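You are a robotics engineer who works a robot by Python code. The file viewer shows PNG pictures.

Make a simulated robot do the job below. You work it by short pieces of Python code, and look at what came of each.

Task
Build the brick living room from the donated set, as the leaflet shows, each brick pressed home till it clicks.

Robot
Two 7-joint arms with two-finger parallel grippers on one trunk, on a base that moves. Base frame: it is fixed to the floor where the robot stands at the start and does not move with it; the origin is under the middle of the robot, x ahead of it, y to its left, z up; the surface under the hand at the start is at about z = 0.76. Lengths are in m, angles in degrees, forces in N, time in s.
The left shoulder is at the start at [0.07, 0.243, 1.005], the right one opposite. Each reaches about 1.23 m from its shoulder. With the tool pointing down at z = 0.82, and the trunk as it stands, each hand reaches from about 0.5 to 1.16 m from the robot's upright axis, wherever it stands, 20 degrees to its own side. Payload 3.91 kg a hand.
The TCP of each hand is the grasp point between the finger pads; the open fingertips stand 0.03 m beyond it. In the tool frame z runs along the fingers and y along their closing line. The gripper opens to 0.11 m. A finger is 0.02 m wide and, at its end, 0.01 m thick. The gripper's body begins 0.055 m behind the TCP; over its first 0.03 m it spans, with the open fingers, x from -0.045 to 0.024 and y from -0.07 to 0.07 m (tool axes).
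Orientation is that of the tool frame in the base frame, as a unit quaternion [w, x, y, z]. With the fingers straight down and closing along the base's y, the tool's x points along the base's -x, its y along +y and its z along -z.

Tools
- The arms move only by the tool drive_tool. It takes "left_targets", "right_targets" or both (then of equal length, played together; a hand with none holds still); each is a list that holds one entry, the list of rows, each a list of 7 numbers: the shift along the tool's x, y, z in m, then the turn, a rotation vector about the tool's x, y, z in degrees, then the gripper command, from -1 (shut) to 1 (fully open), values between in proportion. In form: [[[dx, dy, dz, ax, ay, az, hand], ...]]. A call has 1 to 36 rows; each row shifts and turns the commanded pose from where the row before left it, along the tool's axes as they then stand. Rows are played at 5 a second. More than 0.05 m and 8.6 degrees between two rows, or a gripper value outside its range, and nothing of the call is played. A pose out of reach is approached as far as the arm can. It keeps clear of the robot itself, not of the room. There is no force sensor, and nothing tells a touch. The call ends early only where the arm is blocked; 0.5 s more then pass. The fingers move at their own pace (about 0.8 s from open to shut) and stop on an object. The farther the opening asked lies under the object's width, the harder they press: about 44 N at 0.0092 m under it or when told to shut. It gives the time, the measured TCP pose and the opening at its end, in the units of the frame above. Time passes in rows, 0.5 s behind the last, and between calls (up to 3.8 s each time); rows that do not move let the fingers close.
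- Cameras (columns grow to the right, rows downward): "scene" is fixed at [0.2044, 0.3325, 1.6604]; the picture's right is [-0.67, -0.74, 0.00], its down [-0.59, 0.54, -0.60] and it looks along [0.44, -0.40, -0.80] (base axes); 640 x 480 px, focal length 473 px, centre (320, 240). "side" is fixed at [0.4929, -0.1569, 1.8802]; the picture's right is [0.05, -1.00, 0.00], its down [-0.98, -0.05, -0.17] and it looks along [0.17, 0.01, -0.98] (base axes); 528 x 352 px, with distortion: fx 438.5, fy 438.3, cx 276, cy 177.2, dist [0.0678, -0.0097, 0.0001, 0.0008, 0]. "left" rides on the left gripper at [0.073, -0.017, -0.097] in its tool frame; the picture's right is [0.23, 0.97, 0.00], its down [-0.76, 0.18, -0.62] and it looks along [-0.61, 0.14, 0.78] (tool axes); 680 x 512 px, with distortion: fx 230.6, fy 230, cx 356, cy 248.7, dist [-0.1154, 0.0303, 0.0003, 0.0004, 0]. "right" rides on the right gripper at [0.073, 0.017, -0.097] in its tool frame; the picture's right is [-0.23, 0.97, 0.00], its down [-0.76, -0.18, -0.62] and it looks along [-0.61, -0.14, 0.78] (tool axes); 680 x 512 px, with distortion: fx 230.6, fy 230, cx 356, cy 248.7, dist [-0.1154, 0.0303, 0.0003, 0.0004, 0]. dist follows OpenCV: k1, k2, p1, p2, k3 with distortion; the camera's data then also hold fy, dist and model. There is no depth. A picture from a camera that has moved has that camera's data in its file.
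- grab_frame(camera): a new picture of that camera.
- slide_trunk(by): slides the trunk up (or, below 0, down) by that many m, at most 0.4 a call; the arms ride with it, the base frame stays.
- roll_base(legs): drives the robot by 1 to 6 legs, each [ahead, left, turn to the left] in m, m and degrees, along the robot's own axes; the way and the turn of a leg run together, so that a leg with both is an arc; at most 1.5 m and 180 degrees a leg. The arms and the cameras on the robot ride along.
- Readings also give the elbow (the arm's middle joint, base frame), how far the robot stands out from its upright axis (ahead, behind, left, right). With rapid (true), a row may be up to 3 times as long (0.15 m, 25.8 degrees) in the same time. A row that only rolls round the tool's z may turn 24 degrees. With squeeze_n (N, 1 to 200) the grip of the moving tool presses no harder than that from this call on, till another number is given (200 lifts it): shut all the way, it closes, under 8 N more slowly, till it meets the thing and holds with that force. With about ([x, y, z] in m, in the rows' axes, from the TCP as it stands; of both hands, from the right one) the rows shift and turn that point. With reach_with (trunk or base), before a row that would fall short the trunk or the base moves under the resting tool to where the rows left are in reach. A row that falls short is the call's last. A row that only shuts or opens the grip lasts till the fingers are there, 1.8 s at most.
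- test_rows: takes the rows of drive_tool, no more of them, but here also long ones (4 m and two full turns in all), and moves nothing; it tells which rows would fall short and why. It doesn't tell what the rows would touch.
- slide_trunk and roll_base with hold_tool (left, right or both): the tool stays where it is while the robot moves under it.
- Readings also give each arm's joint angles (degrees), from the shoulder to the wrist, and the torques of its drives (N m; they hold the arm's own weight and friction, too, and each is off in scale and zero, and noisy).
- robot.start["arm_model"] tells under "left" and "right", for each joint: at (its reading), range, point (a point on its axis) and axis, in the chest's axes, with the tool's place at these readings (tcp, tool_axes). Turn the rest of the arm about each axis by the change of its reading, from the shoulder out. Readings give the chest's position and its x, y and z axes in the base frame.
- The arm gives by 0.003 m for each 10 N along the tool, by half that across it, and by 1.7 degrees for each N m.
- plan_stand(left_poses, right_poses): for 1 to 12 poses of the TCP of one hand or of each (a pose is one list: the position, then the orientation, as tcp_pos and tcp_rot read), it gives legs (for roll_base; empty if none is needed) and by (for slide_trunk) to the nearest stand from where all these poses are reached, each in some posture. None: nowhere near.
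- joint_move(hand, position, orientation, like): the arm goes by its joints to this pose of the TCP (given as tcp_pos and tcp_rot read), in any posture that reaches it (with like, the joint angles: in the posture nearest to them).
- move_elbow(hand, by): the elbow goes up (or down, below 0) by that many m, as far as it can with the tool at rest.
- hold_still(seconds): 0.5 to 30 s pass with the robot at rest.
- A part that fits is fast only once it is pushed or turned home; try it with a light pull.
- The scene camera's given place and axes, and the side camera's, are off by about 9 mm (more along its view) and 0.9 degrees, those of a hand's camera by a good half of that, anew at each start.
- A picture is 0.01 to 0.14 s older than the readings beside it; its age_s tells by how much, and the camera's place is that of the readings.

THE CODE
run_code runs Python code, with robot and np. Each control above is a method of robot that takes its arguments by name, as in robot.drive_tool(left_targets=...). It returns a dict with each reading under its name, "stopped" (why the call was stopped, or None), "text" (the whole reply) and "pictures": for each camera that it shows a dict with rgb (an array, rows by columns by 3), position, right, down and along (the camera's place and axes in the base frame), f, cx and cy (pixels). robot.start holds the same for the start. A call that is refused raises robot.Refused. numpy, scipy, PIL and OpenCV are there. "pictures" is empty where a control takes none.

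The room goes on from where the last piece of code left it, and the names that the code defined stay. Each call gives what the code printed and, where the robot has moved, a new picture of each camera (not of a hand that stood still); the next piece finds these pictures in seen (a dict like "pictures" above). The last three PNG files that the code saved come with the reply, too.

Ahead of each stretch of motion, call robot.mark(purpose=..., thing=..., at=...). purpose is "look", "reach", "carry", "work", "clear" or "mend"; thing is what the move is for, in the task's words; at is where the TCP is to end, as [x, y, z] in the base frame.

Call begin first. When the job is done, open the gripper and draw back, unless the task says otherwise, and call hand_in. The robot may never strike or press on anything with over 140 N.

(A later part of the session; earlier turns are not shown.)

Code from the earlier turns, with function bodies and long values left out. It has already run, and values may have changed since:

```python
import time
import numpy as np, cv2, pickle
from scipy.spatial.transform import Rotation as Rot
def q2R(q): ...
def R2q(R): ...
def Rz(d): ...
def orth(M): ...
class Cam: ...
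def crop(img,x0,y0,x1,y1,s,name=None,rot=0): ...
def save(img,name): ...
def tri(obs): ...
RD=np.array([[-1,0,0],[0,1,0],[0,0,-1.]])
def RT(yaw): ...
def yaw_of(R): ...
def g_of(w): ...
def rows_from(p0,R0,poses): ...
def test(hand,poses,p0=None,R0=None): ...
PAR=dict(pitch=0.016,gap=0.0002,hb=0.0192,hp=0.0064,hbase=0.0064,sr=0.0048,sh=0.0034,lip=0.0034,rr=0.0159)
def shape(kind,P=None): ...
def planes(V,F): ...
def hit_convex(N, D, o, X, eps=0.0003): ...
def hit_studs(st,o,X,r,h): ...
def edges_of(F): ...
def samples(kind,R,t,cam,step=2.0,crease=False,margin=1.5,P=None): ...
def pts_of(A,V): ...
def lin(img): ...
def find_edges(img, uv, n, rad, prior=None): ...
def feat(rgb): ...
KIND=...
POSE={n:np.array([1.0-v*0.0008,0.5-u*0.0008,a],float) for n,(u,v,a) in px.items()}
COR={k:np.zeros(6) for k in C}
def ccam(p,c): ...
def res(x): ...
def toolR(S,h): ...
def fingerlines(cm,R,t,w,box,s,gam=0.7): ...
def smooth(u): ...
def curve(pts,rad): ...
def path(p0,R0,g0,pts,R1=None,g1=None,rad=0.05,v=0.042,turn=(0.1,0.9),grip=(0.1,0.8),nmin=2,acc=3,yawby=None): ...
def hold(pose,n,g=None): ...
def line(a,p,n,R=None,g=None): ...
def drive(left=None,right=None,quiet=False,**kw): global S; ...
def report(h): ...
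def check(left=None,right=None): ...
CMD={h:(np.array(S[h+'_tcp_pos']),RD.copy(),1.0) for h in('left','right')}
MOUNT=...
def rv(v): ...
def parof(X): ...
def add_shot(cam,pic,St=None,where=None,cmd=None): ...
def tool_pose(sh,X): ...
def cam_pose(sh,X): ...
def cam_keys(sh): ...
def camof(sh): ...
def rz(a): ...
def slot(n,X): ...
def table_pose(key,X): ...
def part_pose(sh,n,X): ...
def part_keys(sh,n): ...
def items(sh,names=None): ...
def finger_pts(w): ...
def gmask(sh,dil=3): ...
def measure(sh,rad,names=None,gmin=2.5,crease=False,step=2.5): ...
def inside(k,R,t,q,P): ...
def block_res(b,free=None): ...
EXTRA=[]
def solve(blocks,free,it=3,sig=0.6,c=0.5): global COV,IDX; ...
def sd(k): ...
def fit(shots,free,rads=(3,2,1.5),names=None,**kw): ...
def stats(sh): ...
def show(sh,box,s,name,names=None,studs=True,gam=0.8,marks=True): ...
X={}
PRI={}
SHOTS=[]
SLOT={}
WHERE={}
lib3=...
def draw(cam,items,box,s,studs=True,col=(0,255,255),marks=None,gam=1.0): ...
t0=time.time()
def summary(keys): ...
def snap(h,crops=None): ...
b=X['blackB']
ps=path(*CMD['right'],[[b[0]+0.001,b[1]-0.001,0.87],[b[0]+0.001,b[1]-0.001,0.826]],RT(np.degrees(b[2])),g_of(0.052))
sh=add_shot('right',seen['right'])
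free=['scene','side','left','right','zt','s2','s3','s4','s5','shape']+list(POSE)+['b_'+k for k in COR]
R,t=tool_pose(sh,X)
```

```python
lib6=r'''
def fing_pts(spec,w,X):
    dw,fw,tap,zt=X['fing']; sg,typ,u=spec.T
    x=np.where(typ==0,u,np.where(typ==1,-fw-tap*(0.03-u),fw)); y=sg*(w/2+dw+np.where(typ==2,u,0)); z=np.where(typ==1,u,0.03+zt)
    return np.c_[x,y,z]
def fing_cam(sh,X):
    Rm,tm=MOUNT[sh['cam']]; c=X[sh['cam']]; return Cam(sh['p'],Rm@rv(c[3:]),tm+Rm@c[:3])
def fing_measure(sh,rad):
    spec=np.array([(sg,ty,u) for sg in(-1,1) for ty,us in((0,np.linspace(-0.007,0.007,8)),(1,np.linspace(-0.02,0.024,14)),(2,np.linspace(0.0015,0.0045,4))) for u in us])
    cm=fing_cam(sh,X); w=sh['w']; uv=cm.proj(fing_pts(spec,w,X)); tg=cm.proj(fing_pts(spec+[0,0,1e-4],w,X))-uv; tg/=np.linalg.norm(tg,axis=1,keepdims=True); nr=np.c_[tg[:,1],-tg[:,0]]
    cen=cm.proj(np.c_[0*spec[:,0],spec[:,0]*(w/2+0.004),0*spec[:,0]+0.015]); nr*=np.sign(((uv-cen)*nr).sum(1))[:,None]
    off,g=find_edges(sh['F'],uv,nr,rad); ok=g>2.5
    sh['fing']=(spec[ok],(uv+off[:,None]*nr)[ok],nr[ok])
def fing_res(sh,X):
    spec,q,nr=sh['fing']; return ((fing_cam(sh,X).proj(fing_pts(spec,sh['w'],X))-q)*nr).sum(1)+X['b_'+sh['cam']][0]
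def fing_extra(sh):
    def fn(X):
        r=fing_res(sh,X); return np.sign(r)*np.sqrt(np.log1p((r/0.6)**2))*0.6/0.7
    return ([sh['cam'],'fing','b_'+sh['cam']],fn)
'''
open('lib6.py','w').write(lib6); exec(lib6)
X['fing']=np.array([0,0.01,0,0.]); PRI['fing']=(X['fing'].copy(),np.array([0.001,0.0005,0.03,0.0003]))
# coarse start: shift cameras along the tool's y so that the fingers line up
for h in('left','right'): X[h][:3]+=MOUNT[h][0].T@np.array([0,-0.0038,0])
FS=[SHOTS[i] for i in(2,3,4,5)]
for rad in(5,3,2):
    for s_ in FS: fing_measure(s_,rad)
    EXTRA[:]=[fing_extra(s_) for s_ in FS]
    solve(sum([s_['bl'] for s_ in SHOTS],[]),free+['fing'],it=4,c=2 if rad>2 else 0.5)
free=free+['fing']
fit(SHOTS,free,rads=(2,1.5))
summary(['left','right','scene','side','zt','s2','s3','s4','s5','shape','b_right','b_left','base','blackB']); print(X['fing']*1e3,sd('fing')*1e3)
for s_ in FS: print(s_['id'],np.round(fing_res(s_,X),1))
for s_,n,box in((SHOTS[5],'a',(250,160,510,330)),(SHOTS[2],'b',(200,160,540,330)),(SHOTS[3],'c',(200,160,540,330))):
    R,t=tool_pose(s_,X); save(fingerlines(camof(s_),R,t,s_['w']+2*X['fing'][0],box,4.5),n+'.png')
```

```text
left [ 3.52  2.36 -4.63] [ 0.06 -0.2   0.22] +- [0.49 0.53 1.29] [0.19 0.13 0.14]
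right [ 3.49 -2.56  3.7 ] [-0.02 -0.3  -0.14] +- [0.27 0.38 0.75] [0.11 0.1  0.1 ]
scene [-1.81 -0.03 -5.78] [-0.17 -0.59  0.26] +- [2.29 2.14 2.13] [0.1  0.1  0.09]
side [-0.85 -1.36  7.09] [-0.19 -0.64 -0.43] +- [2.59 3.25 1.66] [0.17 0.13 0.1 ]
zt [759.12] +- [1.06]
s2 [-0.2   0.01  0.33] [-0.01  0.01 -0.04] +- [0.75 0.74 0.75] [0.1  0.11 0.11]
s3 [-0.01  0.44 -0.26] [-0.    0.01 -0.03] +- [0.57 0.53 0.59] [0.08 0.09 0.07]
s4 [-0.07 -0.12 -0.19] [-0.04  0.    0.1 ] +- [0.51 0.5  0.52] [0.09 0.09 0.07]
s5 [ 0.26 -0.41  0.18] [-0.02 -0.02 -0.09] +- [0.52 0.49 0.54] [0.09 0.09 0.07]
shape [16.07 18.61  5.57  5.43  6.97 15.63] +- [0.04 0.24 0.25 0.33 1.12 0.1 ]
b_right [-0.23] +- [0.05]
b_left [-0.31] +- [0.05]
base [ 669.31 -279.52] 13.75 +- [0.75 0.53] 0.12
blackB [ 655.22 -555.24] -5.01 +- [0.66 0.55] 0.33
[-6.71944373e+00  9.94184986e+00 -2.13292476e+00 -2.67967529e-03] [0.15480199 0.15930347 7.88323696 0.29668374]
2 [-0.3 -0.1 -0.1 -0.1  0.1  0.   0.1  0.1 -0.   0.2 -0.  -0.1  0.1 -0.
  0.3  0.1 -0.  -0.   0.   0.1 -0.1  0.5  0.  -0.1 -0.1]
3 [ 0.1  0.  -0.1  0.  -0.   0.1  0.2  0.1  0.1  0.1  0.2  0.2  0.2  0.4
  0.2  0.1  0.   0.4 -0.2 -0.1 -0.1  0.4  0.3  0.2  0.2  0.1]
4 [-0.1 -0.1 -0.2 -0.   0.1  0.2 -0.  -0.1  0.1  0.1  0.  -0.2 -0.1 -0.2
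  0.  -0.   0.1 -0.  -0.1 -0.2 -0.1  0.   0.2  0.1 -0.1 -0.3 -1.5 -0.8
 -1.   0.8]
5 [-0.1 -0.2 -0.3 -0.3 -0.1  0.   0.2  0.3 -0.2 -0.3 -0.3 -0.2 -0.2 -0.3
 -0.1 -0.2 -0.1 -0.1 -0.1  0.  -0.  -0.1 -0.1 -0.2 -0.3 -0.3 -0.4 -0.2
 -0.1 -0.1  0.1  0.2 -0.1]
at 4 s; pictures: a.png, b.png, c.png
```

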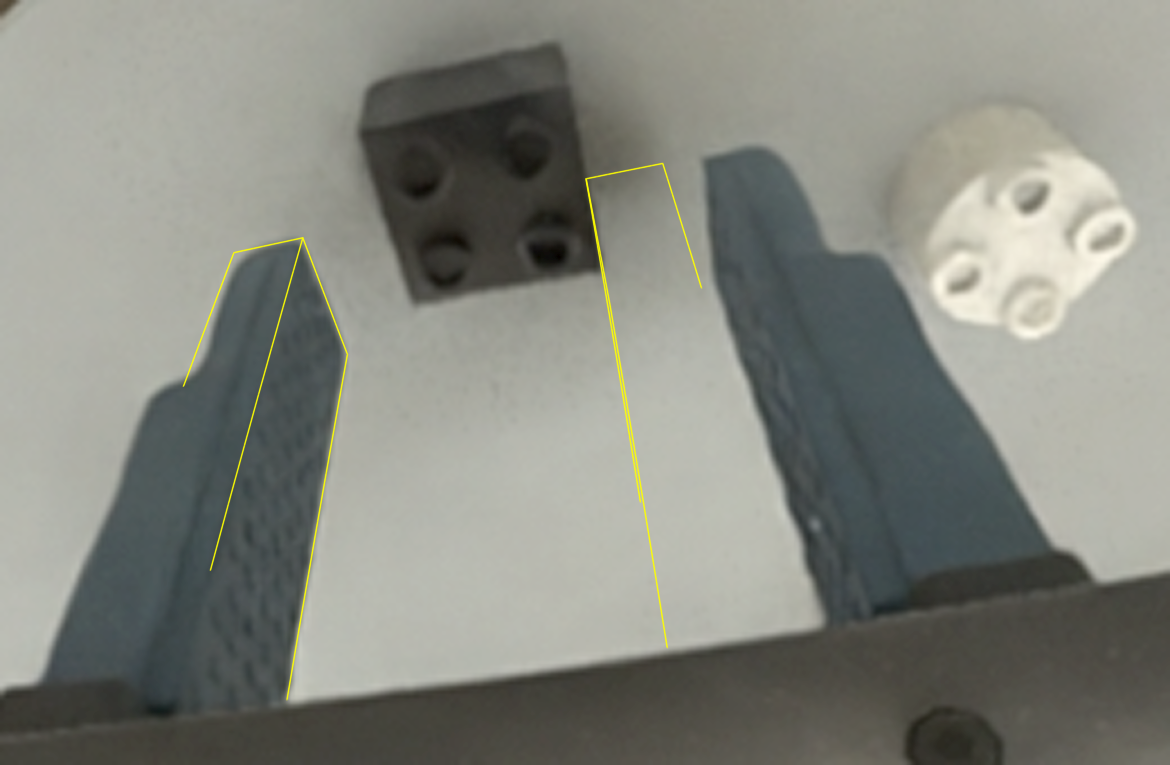

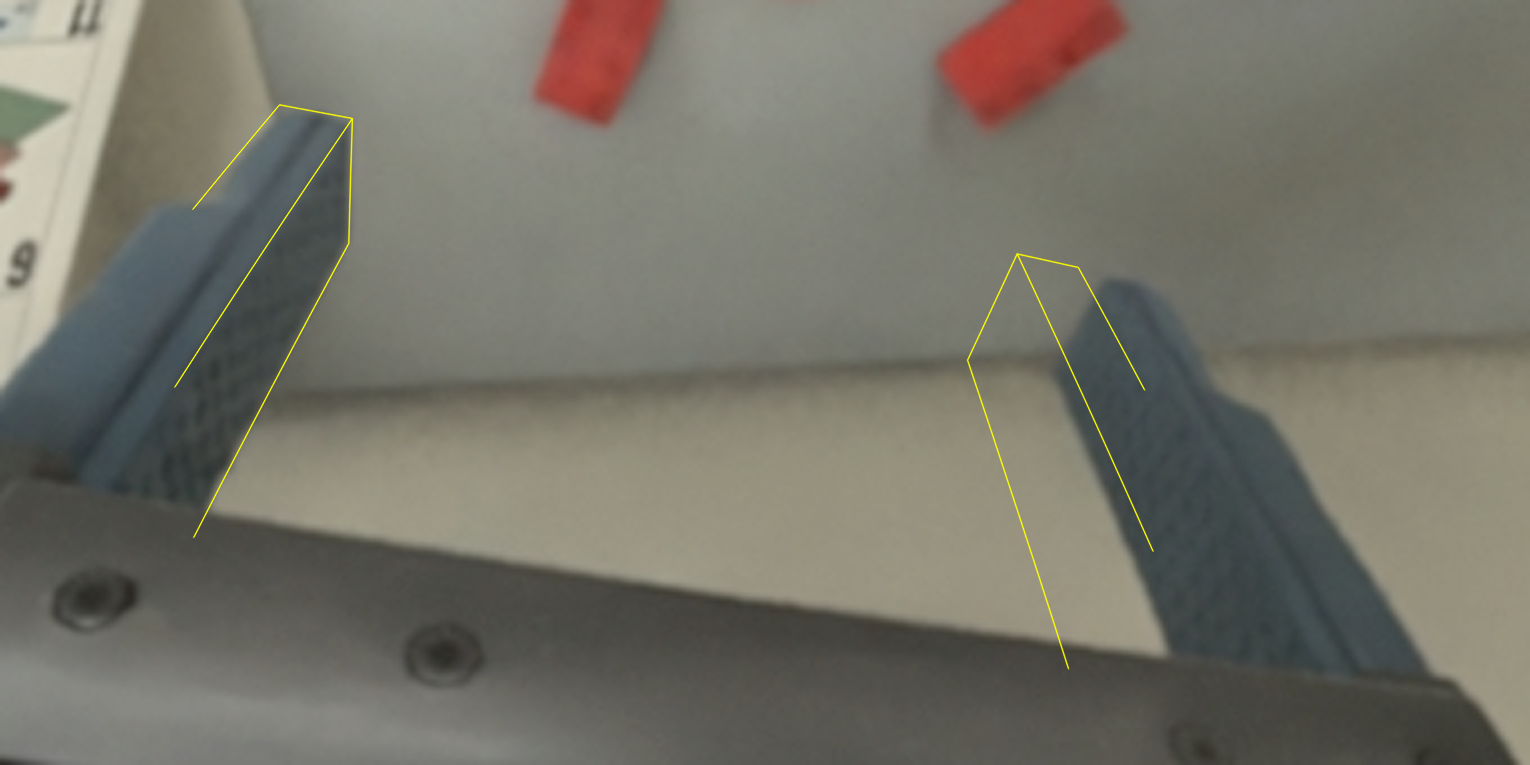

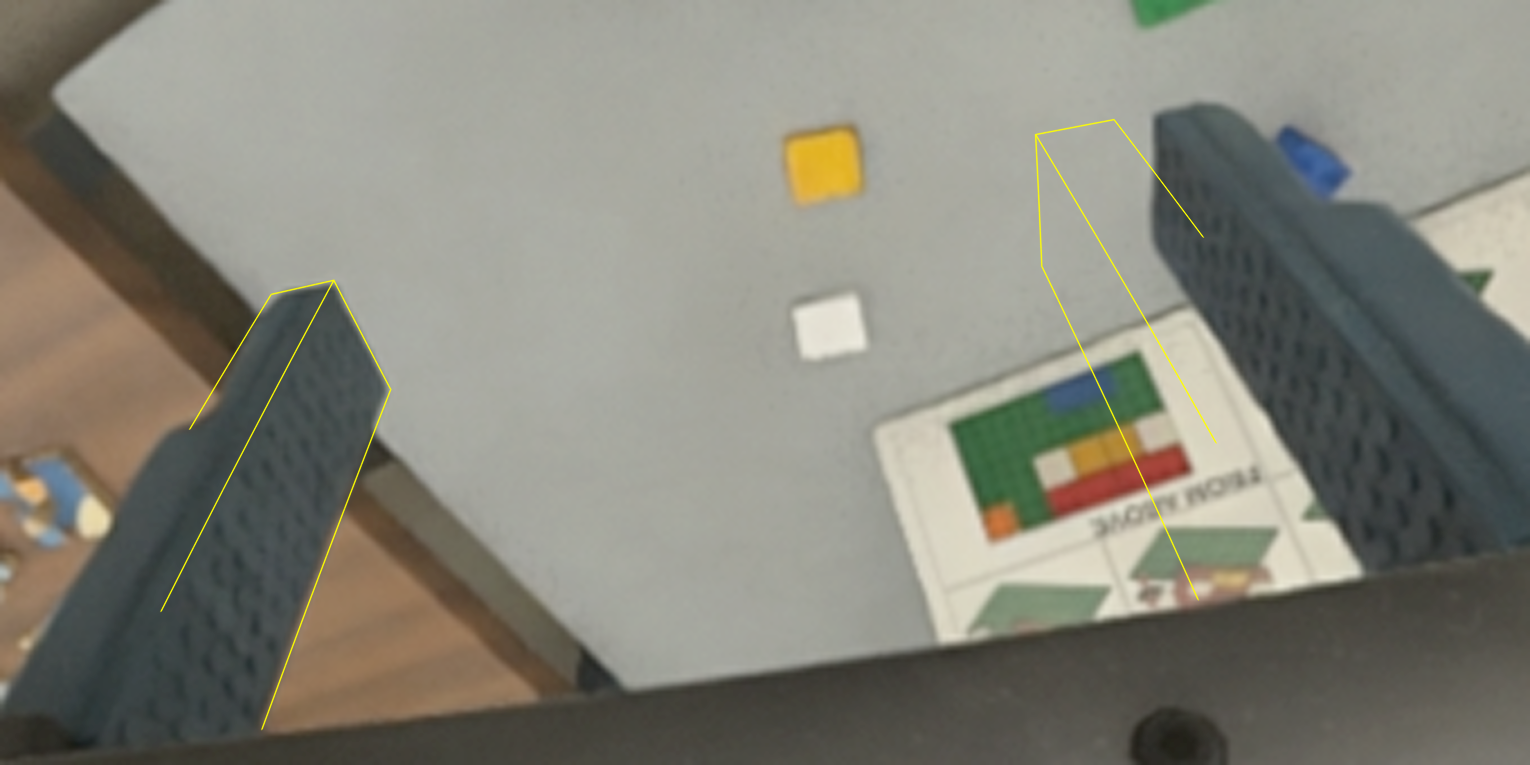

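```python
X['fing']=np.array([0,0.01,0,0.])
def un(u,v,box,s): return (box[0]+(u+.5)/s-.5, box[1]+(v+.5)/s-.5)
cp={5:[(-1,un(300,240,(250,160),4.5)),(1,un(703,160,(250,160),4.5))],2:[(-1,un(350,122,(200,160),4.5)),(1,un(1105,280,(200,160),4.5))],3:[(-1,un(333,283,(200,160),4.5)),(1,un(1155,115,(200,160),4.5))]}
def mk(i):
    s_=SHOTS[i]
    return ([s_['cam']],lambda X:np.concatenate([(fing_cam(s_,X).proj(np.array([0.01,sg*(s_['w']/2+0.0005),0.03]))-uv)/0.3 for sg,uv in cp[i]]))
EXTRA[:]=[mk(i) for i in cp]
fr=[k for k in free if k!='fing']
solve(sum([s_['bl'] for s_ in SHOTS],[]),fr,it=5,c=3)
print([np.round(f(X)*0.3,1) for k,f in EXTRA]); summary(['left','right'])
X['fing'][0]=0.0005
for rad in(3,2):
    for s_ in FS: fing_measure(s_,rad)
    EXTRA[:]=[fing_extra(s_) for s_ in FS]
    fit(SHOTS,free,rads=(rad,))
fit(SHOTS,free,rads=(1.5,))
summary(['left','right','scene','side','zt','s2','s3','s4','s5','shape','b_right','b_left','base','blackB']); print(X['fing']*1e3,sd('fing')*1e3)
for s_ in FS: print(s_['id'],np.round(fing_res(s_,X),1))
for s_,n,box in((SHOTS[5],'a',(250,160,510,330)),(SHOTS[2],'b',(200,160,540,330)),(SHOTS[3],'c',(200,160,540,330))):
    R,t=tool_pose(s_,X); save(fingerlines(camof(s_),R,t,s_['w']+2*X['fing'][0],box,4.5),n+'.png')
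```

```text
[array([ 0.6,  0.1, -0.4, -0.2]), array([-0.1,  0.2,  0.1, -0.2]), array([-0.3,  0. ,  0.1,  0.1])]
left [-3.39  0.37 -4.96] [ 0.15 -0.19  0.11] +- [0.39 0.47 0.37] [0.18 0.12 0.1 ]
right [-3.89 -1.85  6.11] [ 0.02 -0.27 -0.19] +- [0.26 0.27 0.28] [0.1  0.09 0.07]
left [-3.44  0.94 -5.48] [-0.03 -0.24  0.27] +- [0.35 0.49 0.51] [0.17 0.12 0.08]
right [-3.79 -1.09  5.8 ] [ 0.05 -0.3  -0.04] +- [0.22 0.33 0.51] [0.1  0.09 0.06]
scene [ 1.38 -3.13 -3.06] [-0.14 -0.52  0.31] +- [2.05 2.1  1.73] [0.1  0.1  0.08]
side [ 4.87 -2.27  6.71] [-0.22 -0.58 -0.36] +- [2.52 3.23 1.4 ] [0.16 0.12 0.08]
zt [758.34] +- [0.89]
s2 [0.11 0.13 0.15] [-0.   -0.01 -0.04] +- [0.71 0.73 0.61] [0.1  0.11 0.1 ]
s3 [-0.15  0.4  -0.18] [-0.02  0.01 -0.02] +- [0.57 0.53 0.57] [0.07 0.09 0.07]
s4 [-0.47 -0.13 -0.1 ] [-0.04  0.01  0.13] +- [0.5 0.5 0.5] [0.08 0.09 0.07]
s5 [ 0.46 -0.29  0.2 ] [-0.02 -0.01 -0.07] +- [0.5  0.49 0.52] [0.09 0.09 0.07]
shape [16.09 18.59  5.64  5.42  7.06 15.57] +- [0.03 0.24 0.25 0.34 1.12 0.15]
b_right [-0.24] +- [0.05]
b_left [-0.31] +- [0.05]
base [ 669.86 -286.66] 13.68 +- [0.61 0.5 ] 0.09
blackB [ 655.39 -562.67] -5.19 +- [0.58 0.53] 0.32
[ 0.41309122  9.77451143 -3.4393275  -0.01467392] [0.13475205 0.11710721 5.88494638 0.29606243]
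2 [-0.2 -0.1 -0.1 -0.   0.1  0.1  0.1  0.1 -0.1  0.2 -0.1 -0.2 -0.  -0.1
  0.2  0.1 -0.  -0.1  0.   0.1 -0.2  0.3 -0.1 -0.2 -0.2 -0.1 -0.7 -0.5
 -0.1 -0.1  0.   0.1  0.1 -0.1  0.2  0.   0.2 -0.1  0.1  0.1  0.1  0.
  0.1  0.  -0.1 -0.1  0.1  0.5  0.3  0.2  0.1]
3 [ 0.1 -0.  -0.2 -0.  -0.1 -0.   0.1  0.  -0.1 -0.1 -0.   0.  -0.1  0.2
  0.  -0.1 -0.1  0.2 -0.4 -0.3 -0.3  0.2  0.1  0.1  0.1 -0.1 -0.1 -0.2
 -0.1  0.1  0.1  0.1 -0.  -0.2 -0.2  0.2 -0.1  0.1  0.3 -0.1 -0.   0.2
  0.3  0.2  0.   0.   0.2  0.1  0.  -0.1  0.  -0.1]
4 [ 0.   0.  -0.1  0.1  0.2  0.2  0.  -0.   0.1  0.1 -0.  -0.2 -0.1 -0.2
  0.  -0.1  0.1 -0.  -0.1 -0.2 -0.1  0.   0.1  0.1 -0.2 -0.4 -0.  -0.1
 -0.1 -0.   0.1  0.1  0.1 -0.   0.1 -0.1 -0.   0.1 -0.   0.3  0.2 -0.1
  0.1  0.1  0.1  0.  -0.   0.1  0.1 -0.  -0.  -0.2]
5 [ 0.2  0.1 -0.  -0.1  0.1  0.3  0.4  0.5  0.1 -0.1 -0.1 -0.1 -0.1 -0.1
  0.1 -0.1  0.  -0.   0.1  0.2  0.1  0.1 -0.1 -0.3 -0.3 -0.4 -0.3 -0.2
 -0.3 -0.4 -0.1  0.1  0.2  0.4  0.4  0.1 -0.2  0.3 -0.3  0.   0.1 -0.2
  0.  -0.3 -0.4 -0.3 -0.4 -0.1  0.4  0.3  0.3  0.1]
at 4 s; pictures: a.png, b.png, c.png
```

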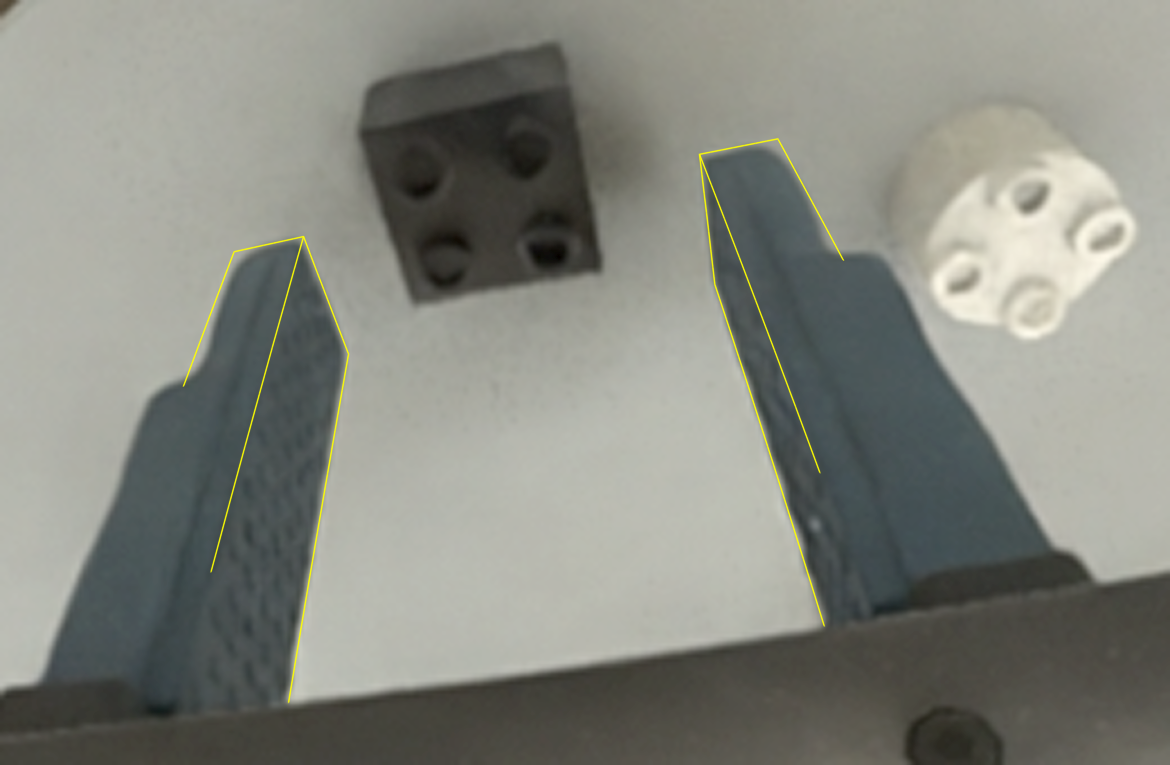

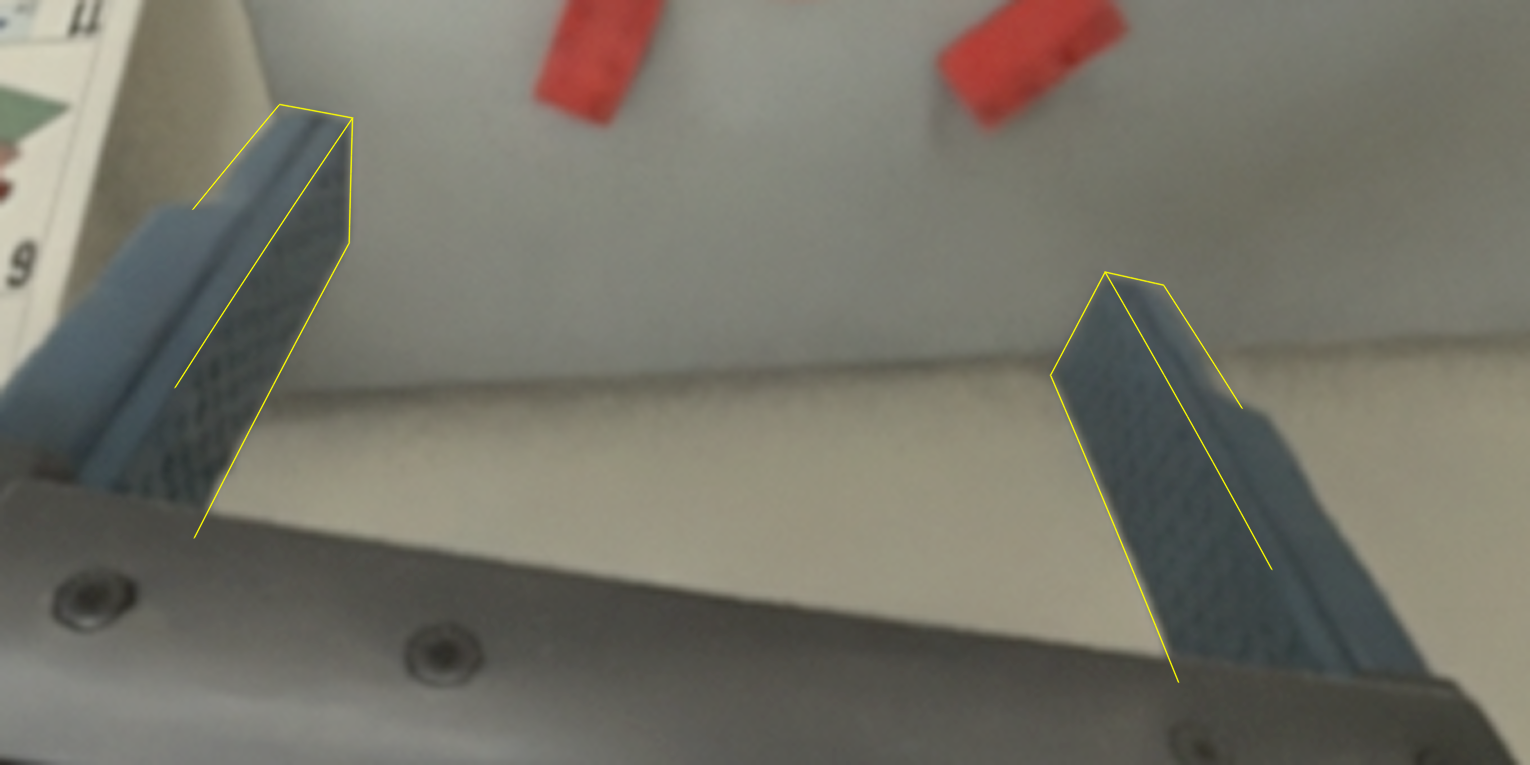

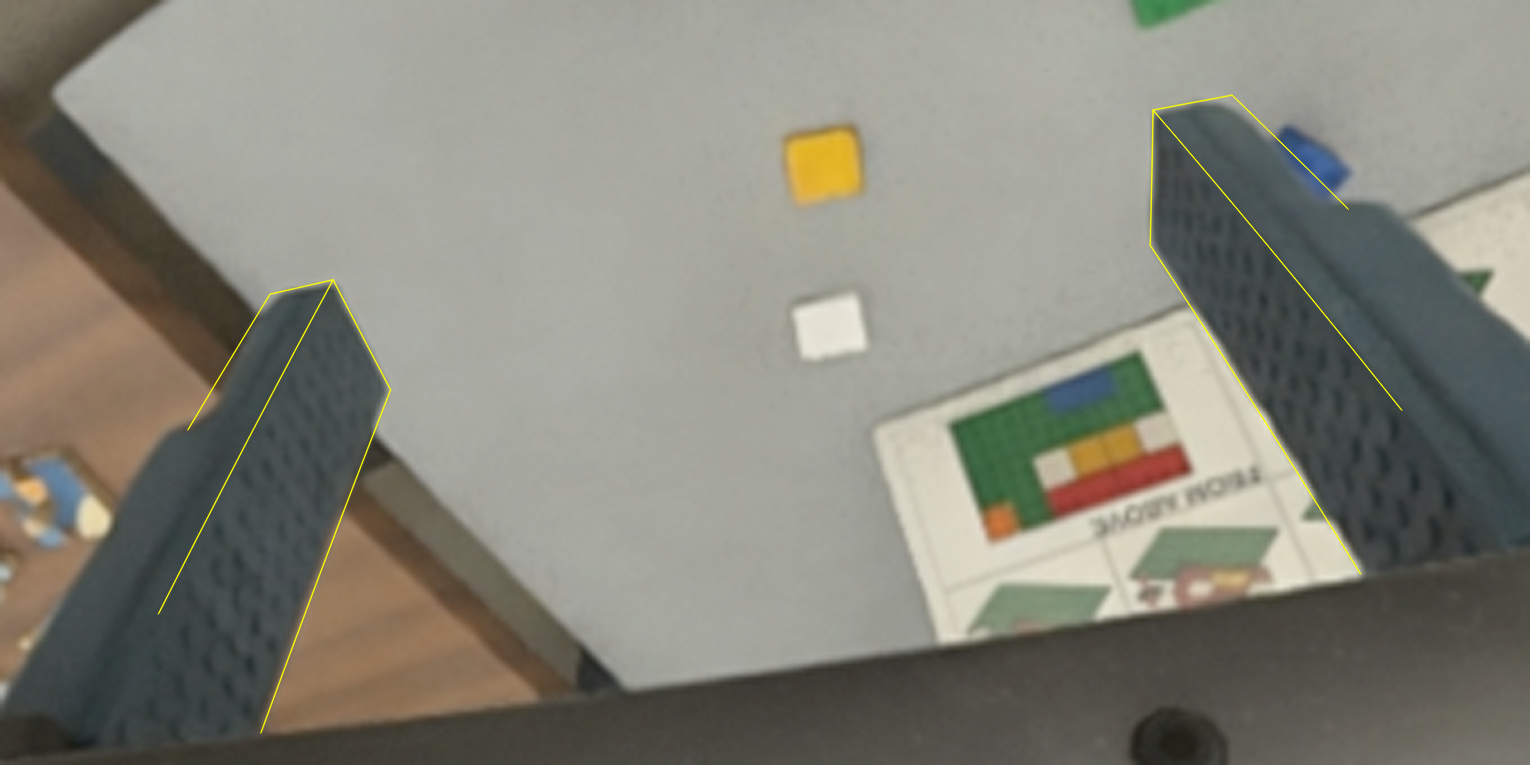

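```python
SLOT.update({'blackB':(7,6,0,0,0),'blackA':(1,6,0,0,0),'redplate':(4,6,1,0,0),'yt1':(3,5,1,1,0),'yt2':(5,5,1,1,0),'r24a':(6,7,1,1,0),'r24b':(2,7,1,1,0),'r22a':(7,5,1,1,0),'r22b':(1,5,1,1,0),
'wt1':(1,5,2,1,0),'wt2':(7,5,2,1,0),'sl1':(6,7,2,1,0),'sl2':(2,7,2,1,0),'bplate':(11,7,0,0,0),'wr1':(11,7,0,1,0),'wr2':(11,7,1,1,0),'ybrick':(11,7,2,1,0),'orange':(11,7,3,1,0),'blackC':(4,1,0,0,0),'btile':(4,1,1,0,0)})
def offs(sh):
    R,t=tool_pose(sh,X); c=sh['cmd'][sh['cam']]; return t-c[0],R@c[1].T
def tocmd(sh,p,R):
    dt,dR=offs(sh); return np.array(p)-dt,dR.T@R
sh=SHOTS[5]; b=X['blackB']
p,R=tocmd(sh,[b[0],b[1],X['zt'][0]+0.037],RT(np.degrees(b[2])))
print(p,offs(sh)[0])
ps=path(*CMD['right'],[[p[0],p[1],p[2]+0.015],p],R,rad=0.01,v=0.014,acc=1.5)
ps+=hold(ps[-1],1)+hold(ps[-1],1,g_of(0.021))
print(len(ps)); drive(right=ps)
```

```text
[ 0.65611738 -0.56329666  0.79480499] [-0.00073148  0.00062724  0.00053964]
6
3 right t=5.9 cmd [ 0.6561 -0.5633  0.7948] yaw -5.34 | read-cmd mm [-0.5 -0.   1.1] rot [ 0.11  0.28 -0.28] w 0.0301 q [86.8, 80.9, -88.0, 109.9, -91.1, 88.8, -145.4]
at 6 s; pictures: scene, right, side
```

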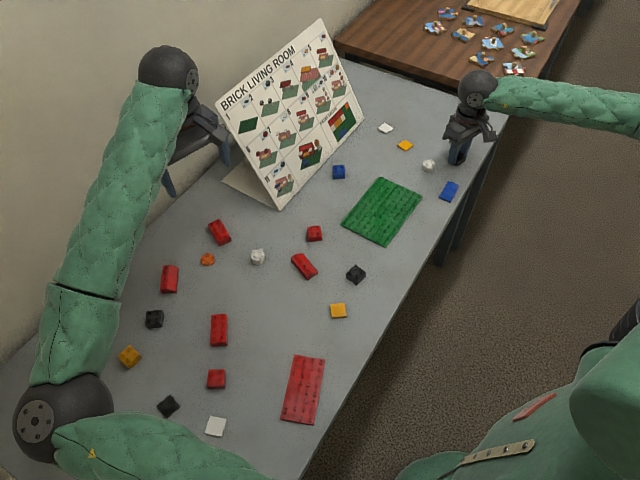

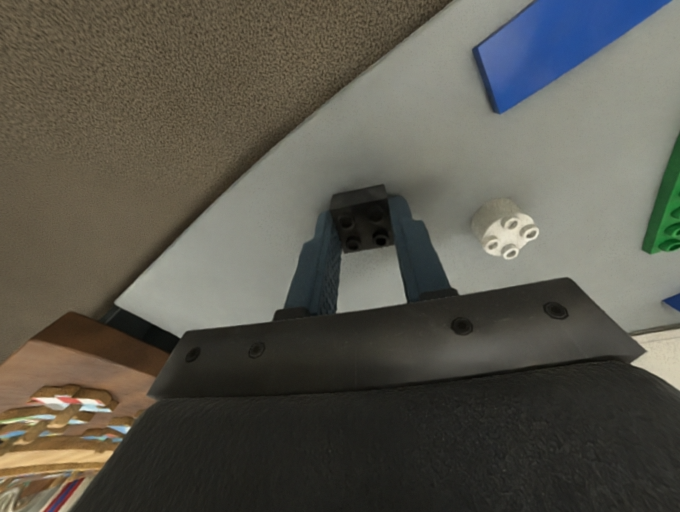

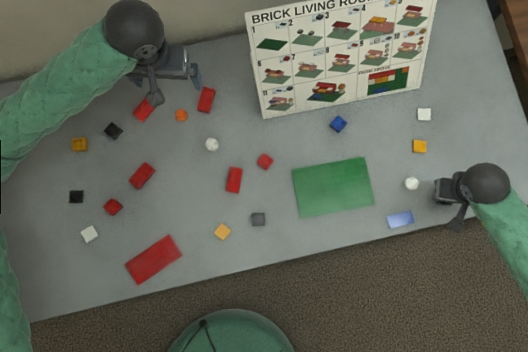

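```python
def grasped(n,h,pic=None,yaw=None,showit=True,ysig=0.0002):
    pic=pic or seen[h]; key='h_%s_%d'%(n,len(SHOTS)); b=X[WHERE[n][1]].copy()
    sh=add_shot(h,pic); sh['skip']={n}; sk='s%d'%sh['id']
    fit([sh],[sk],rads=(4,2,1.5)); sh['skip']=set()
    R,t=tool_pose(sh,X); Ru=R@RD
    rel=np.degrees(b[2])-yaw_of(R); q=90*np.round(rel/90) if yaw is None else yaw
    d=Ru.T@(np.array([b[0],b[1],X['zt'][0]])-t); print('before closing: part in hand',np.round(d*1e3,2),'rel yaw %.2f'%(rel-q))
    X[key]=np.r_[d[0],0,d[2],0,0,0.]; PRI[key]=(X[key].copy(),np.array([0.001,ysig,0.002,0.01,0.02,0.004 if KIND[n][0] not in('round','rplate') else 0.2]))
    WHERE[n]=('held',h,key,q); sh['where']=dict(WHERE); sh['dil']=2
    def on(X):
        R,t=part_pose(sh,n,X); return np.r_[(t[2]-X['zt'][0])/0.0002,R[:2,2]/0.004]
    EXTRA.append(([key,sk],on))
    fit([sh],[sk,key],rads=(3,1.5)); EXTRA.pop()
    summary([sk,key]); stats(sh); print('est-cmd',np.round(offs(sh)[0]*1e3,2))
    PRI[key]=(X[key].copy(),np.array([0.0005,ysig,0.0004,0.006,0.01,0.004 if KIND[n][0] not in('round','rplate') else 0.03]))
    if showit: show(sh,(260,130,470,290),6,'g.png',gam=0.6)
    return sh
def target(n,h,up=0.0,shift=(0,0)):
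    w=WHERE[n]; d=X[w[2]]; Rb,tb=table_pose(WHERE['base'][1],X); R,t=slot(n,X)
    Rp,tp=Rb@R@Rz(TURN.get(n,0)),tb+Rb@(t+[shift[0],shift[1],up])
    Ru=Rp@(rv(d[3:])@Rz(w[3])).T
    return tp-Ru@d[:3],Ru@RD
TURN={}
sh=grasped('blackB','right')
p,R=target('blackB','right',0.012); print(p,yaw_of(R))
pc,Rc=tocmd(sh,p,R)
c=CMD['right']
ps=path(*c,[c[0]+[0,0,0.06],pc+[0,0,0.04],pc],Rc,rad=0.05)
print(len(ps),check(right=ps))
```

```text
before closing: part in hand [ -0.22   1.62 -36.51] rel yaw 0.42
s6 [-0.21 -0.84 -0.69] [-0.12 -0.04  0.01] +- [0.12 0.12 0.25] [0.07 0.08 0.05]
h_blackB_6 [ -0.38  -0.04 -36.51] [ 0.07 -0.13 -0.07] +- [0.16 0.14 0.26] [0.21 0.24 0.21]
shot 6 right base:31/+0.04/0.17 blackB:43/-0.00/0.12 wr2:12/-0.86/1.16 btile:60/+0.03/0.13 blue:4/-0.10/0.10
est-cmd [-0.59 -1.    0.06]
[ 0.70537179 -0.2944889   0.81228147] 13.749628130520135
12 True
at 6 s; pictures: scene, side, g.png
```

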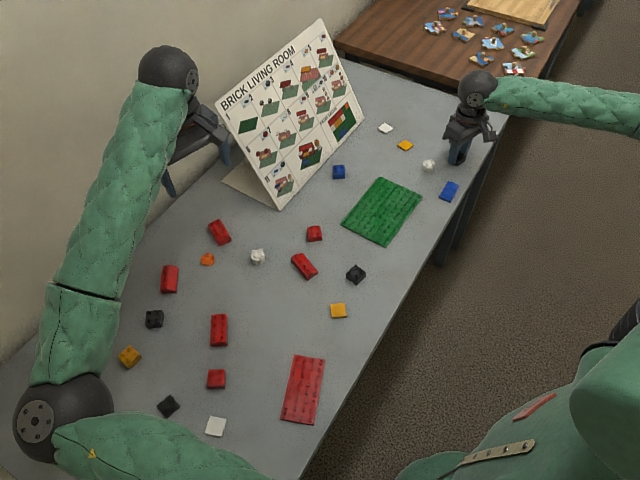

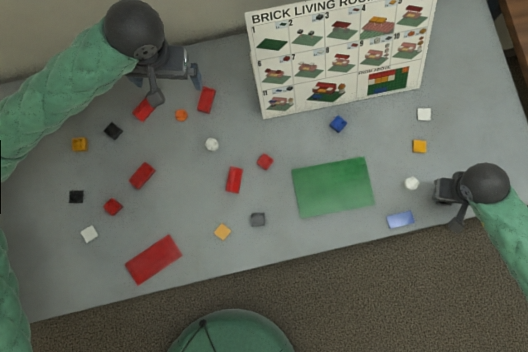

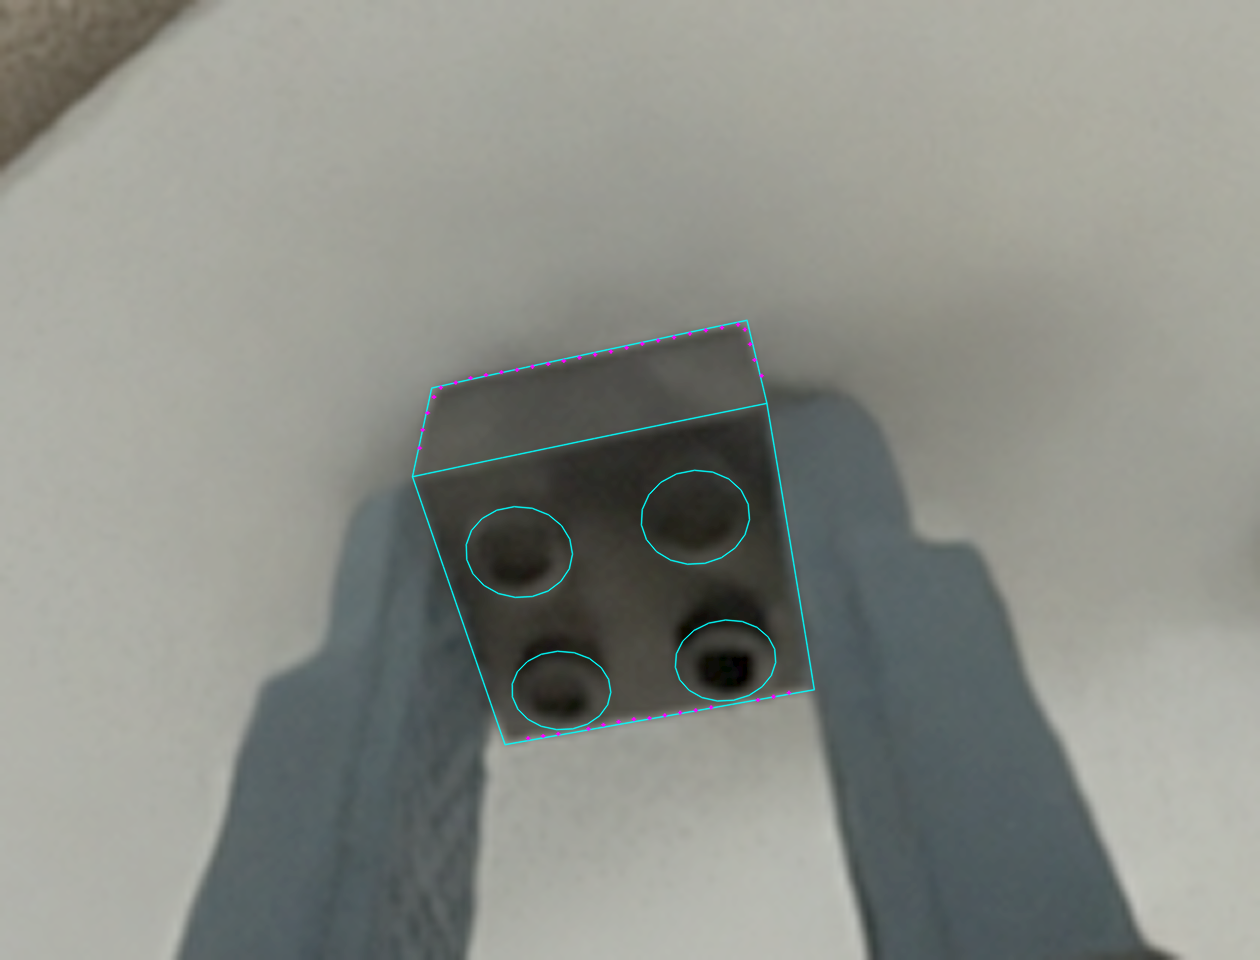

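```python
robot.mark(purpose='carry',thing='black brick (sofa leg)',at=[float(v) for v in target('blackB','right')[0]])
drive(right=ps)
```

```text
4 right t=8.7 cmd [ 0.706  -0.2935  0.8122] yaw 14.02 | read-cmd mm [-3.1  0.7  1.3] rot [-0.05  0.18 -0.01] w 0.03 q [89.8, 58.5, -88.7, 114.7, -90.1, 90.9, -137.8]
at 9 s; pictures: scene, right, side
```

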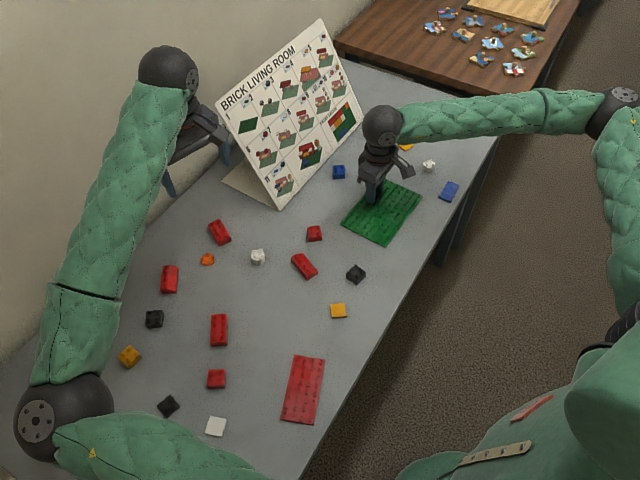

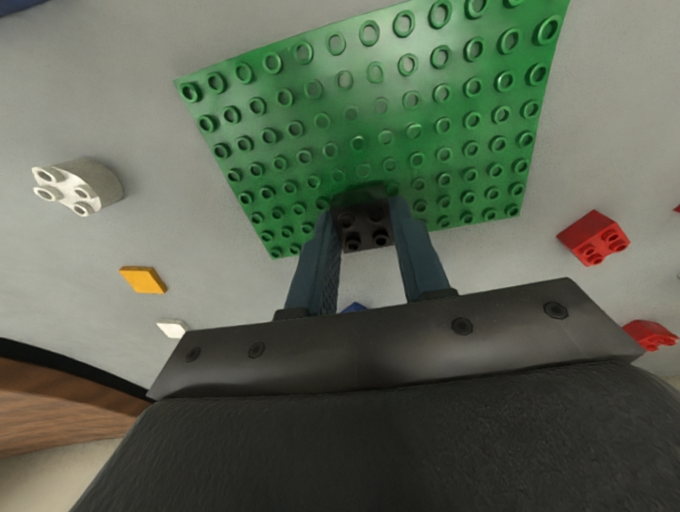

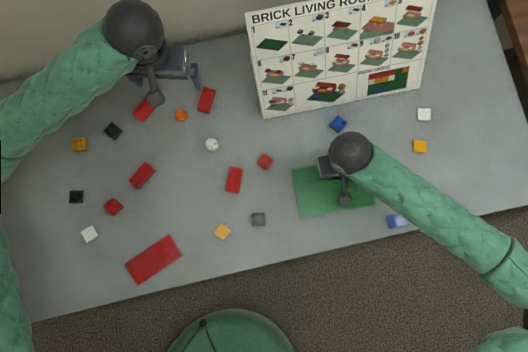

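```python
sh=add_shot('right',seen['right']); sh['dil']=2; hk=WHERE['blackB'][2]
fit([sh],['s%d'%sh['id']],rads=(6,4,2))
for s_ in SHOTS: s_['skip']|={'wr1','wr2'} if s_['cam'] in MOUNT else set()
PRI[hk]=(PRI[hk][0],np.array([0.002,0.0002,0.002,0.006,0.006,0.004]))
s6=SHOTS[6]
def on6(X):
    R,t=part_pose(s6,'blackB',X); return np.r_[(t[2]-X['zt'][0])/0.0002,R[:2,2]/0.004]
EXTRA.append(([hk,'s6','zt'],on6))
free=free+['s6','s7',hk]
fit(SHOTS,free,rads=(2,1.5),crease=False)
summary(['left','right','zt','s3','s4','s5','s6','s7',hk,'shape','b_right','base','blackB']); print(X['fing']*1e3)
for s_ in SHOTS[3:]:
    stats(s_); R,t=tool_pose(s_,X); c=s_['cmd']['right']
    print('  est-cmd',np.round((t-c[0])*1e3,1),'m1-est',np.round((s_['m1'][1]-t)*1e3,1),'m2-est',np.round((s_['m2'][1]-t)*1e3,1), 'rot est-cmd',np.round(np.degrees(Rot.from_matrix(R@c[1].T).as_rotvec()),2))
def rel(sh,n):
    Rb,tb=table_pose(sh['where']['base'][1],X); R,t=slot(n,X); Rp,tp=part_pose(sh,n,X)
    e=Rb.T@(tp-tb)-t; r=np.degrees(Rot.from_matrix(Rb.T@Rp@(R@Rz(TURN.get(n,0))).T).as_rotvec())
    print('%s from its seat (back,left,up) mm'%n,np.round(e*1e3,2),'turn',np.round(r,2)); return e,r
rel(sh,'blackB')
show(sh,(160,0,600,280),3.6,'a.png')
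crop(seen['right']['rgb'],0,120,260,360,5,'b.png')
```

```text
left [-3.42  1.08 -5.43] [ 0.03 -0.25  0.27] +- [0.35 0.47 0.49] [0.16 0.12 0.08]
right [-3.84 -0.98  5.86] [ 0.1  -0.28 -0.06] +- [0.18 0.28 0.49] [0.07 0.07 0.05]
zt [758.77] +- [0.7]
s3 [-0.05  0.55 -0.17] [-0.01 -0.   -0.02] +- [0.53 0.47 0.55] [0.07 0.08 0.06]
s4 [-0.47  0.06  0.15] [-0.01  0.01  0.13] +- [0.44 0.43 0.44] [0.08 0.09 0.06]
s5 [ 0.41 -0.02  0.59] [ 0.01 -0.01 -0.07] +- [0.4  0.4  0.41] [0.08 0.08 0.06]
s6 [-0.23 -0.59 -0.29] [-0.08 -0.02  0.01] +- [0.4  0.41 0.45] [0.08 0.08 0.07]
s7 [ 0.29  0.06 -0.44] [-0.02  0.04 -0.  ] +- [0.42 0.4  0.41] [0.06 0.08 0.06]
h_blackB_6 [-4.800e-01 -1.000e-02 -3.648e+01] [ 0.05 -0.15 -0.17] +- [0.31 0.13 0.6 ] [0.19 0.2  0.2 ]
shape [16.03 18.79  6.11  6.04  7.29 15.21] +- [0.03 0.17 0.18 0.23 1.12 0.16]
b_right [-0.24] +- [0.04]
base [ 669.48 -286.75] 13.71 +- [0.48 0.4 ] 0.08
blackB [ 655.22 -562.34] -5.12 +- [0.48 0.42] 0.32
[ 0.4037782   9.77039476 -2.53224947 -0.01123781]
shot 3 right base:104/+0.01/0.18 blackB:24/-0.16/0.19 yt2:21/+0.05/0.17 wt2:18/+0.06/0.39 r24b:14/-0.03/0.07 r22a:14/-0.05/0.12 sl1:10/+0.02/0.12 btile:38/-0.10/0.11
  est-cmd [-0.7  0.6 -0.5] m1-est [-0.6 -0.5 -0.2] m2-est [ 0.7 -0.6  0.5] rot est-cmd [-0.01  0.07 -0.01]
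shot 4 right base:74/+0.01/0.14 blackB:41/-0.12/0.17 yt2:28/-0.04/0.08 wt2:11/-0.14/0.31 btile:60/-0.04/0.20 blue:19/-0.00/0.09
  est-cmd [-1.9  1.4  2.4] m1-est [ 0.4 -0.4  0.6] m2-est [ 0.5  0.3 -0.9] rot est-cmd [-0.12 -0.01  0.03]
shot 5 right base:49/+0.01/0.09 blackB:71/+0.12/0.15 btile:68/+0.09/0.13 blue:18/-0.04/0.08
  est-cmd [-0.8  0.9  0.9] m1-est [-0.2  0.7  0.2] m2-est [-0.6 -0.7 -1.3] rot est-cmd [0.02 0.06 0.15]
shot 6 right base:31/+0.06/0.18 blackB:43/+0.01/0.11 btile:59/+0.05/0.14 blue:4/-0.07/0.10
  est-cmd [-0.6 -0.8  0.5] m1-est [ 0.4  0.4 -0.1] m2-est [0.1 0.7 0.6] rot est-cmd [ 0.01  0.21 -0.26]
shot 7 right base:208/+0.00/0.10 blackB:32/-0.09/0.21 yt2:30/-0.12/0.17 wt2:5/-0.22/0.22 r24b:5/+0.05/0.16 r22a:31/+0.09/0.20 btile:6/-0.10/0.19
  est-cmd [-2.8  1.4  0.3] m1-est [-0.3  0.6 -0.1] m2-est [-0.3 -0.7  1. ] rot est-cmd [-0.05  0.23  0.  ]
blackB from its seat (back,left,up) mm [-1.19  2.77 11.24] turn [-0.04  0.02  0.14]
at 9 s; pictures: a.png, b.png
```

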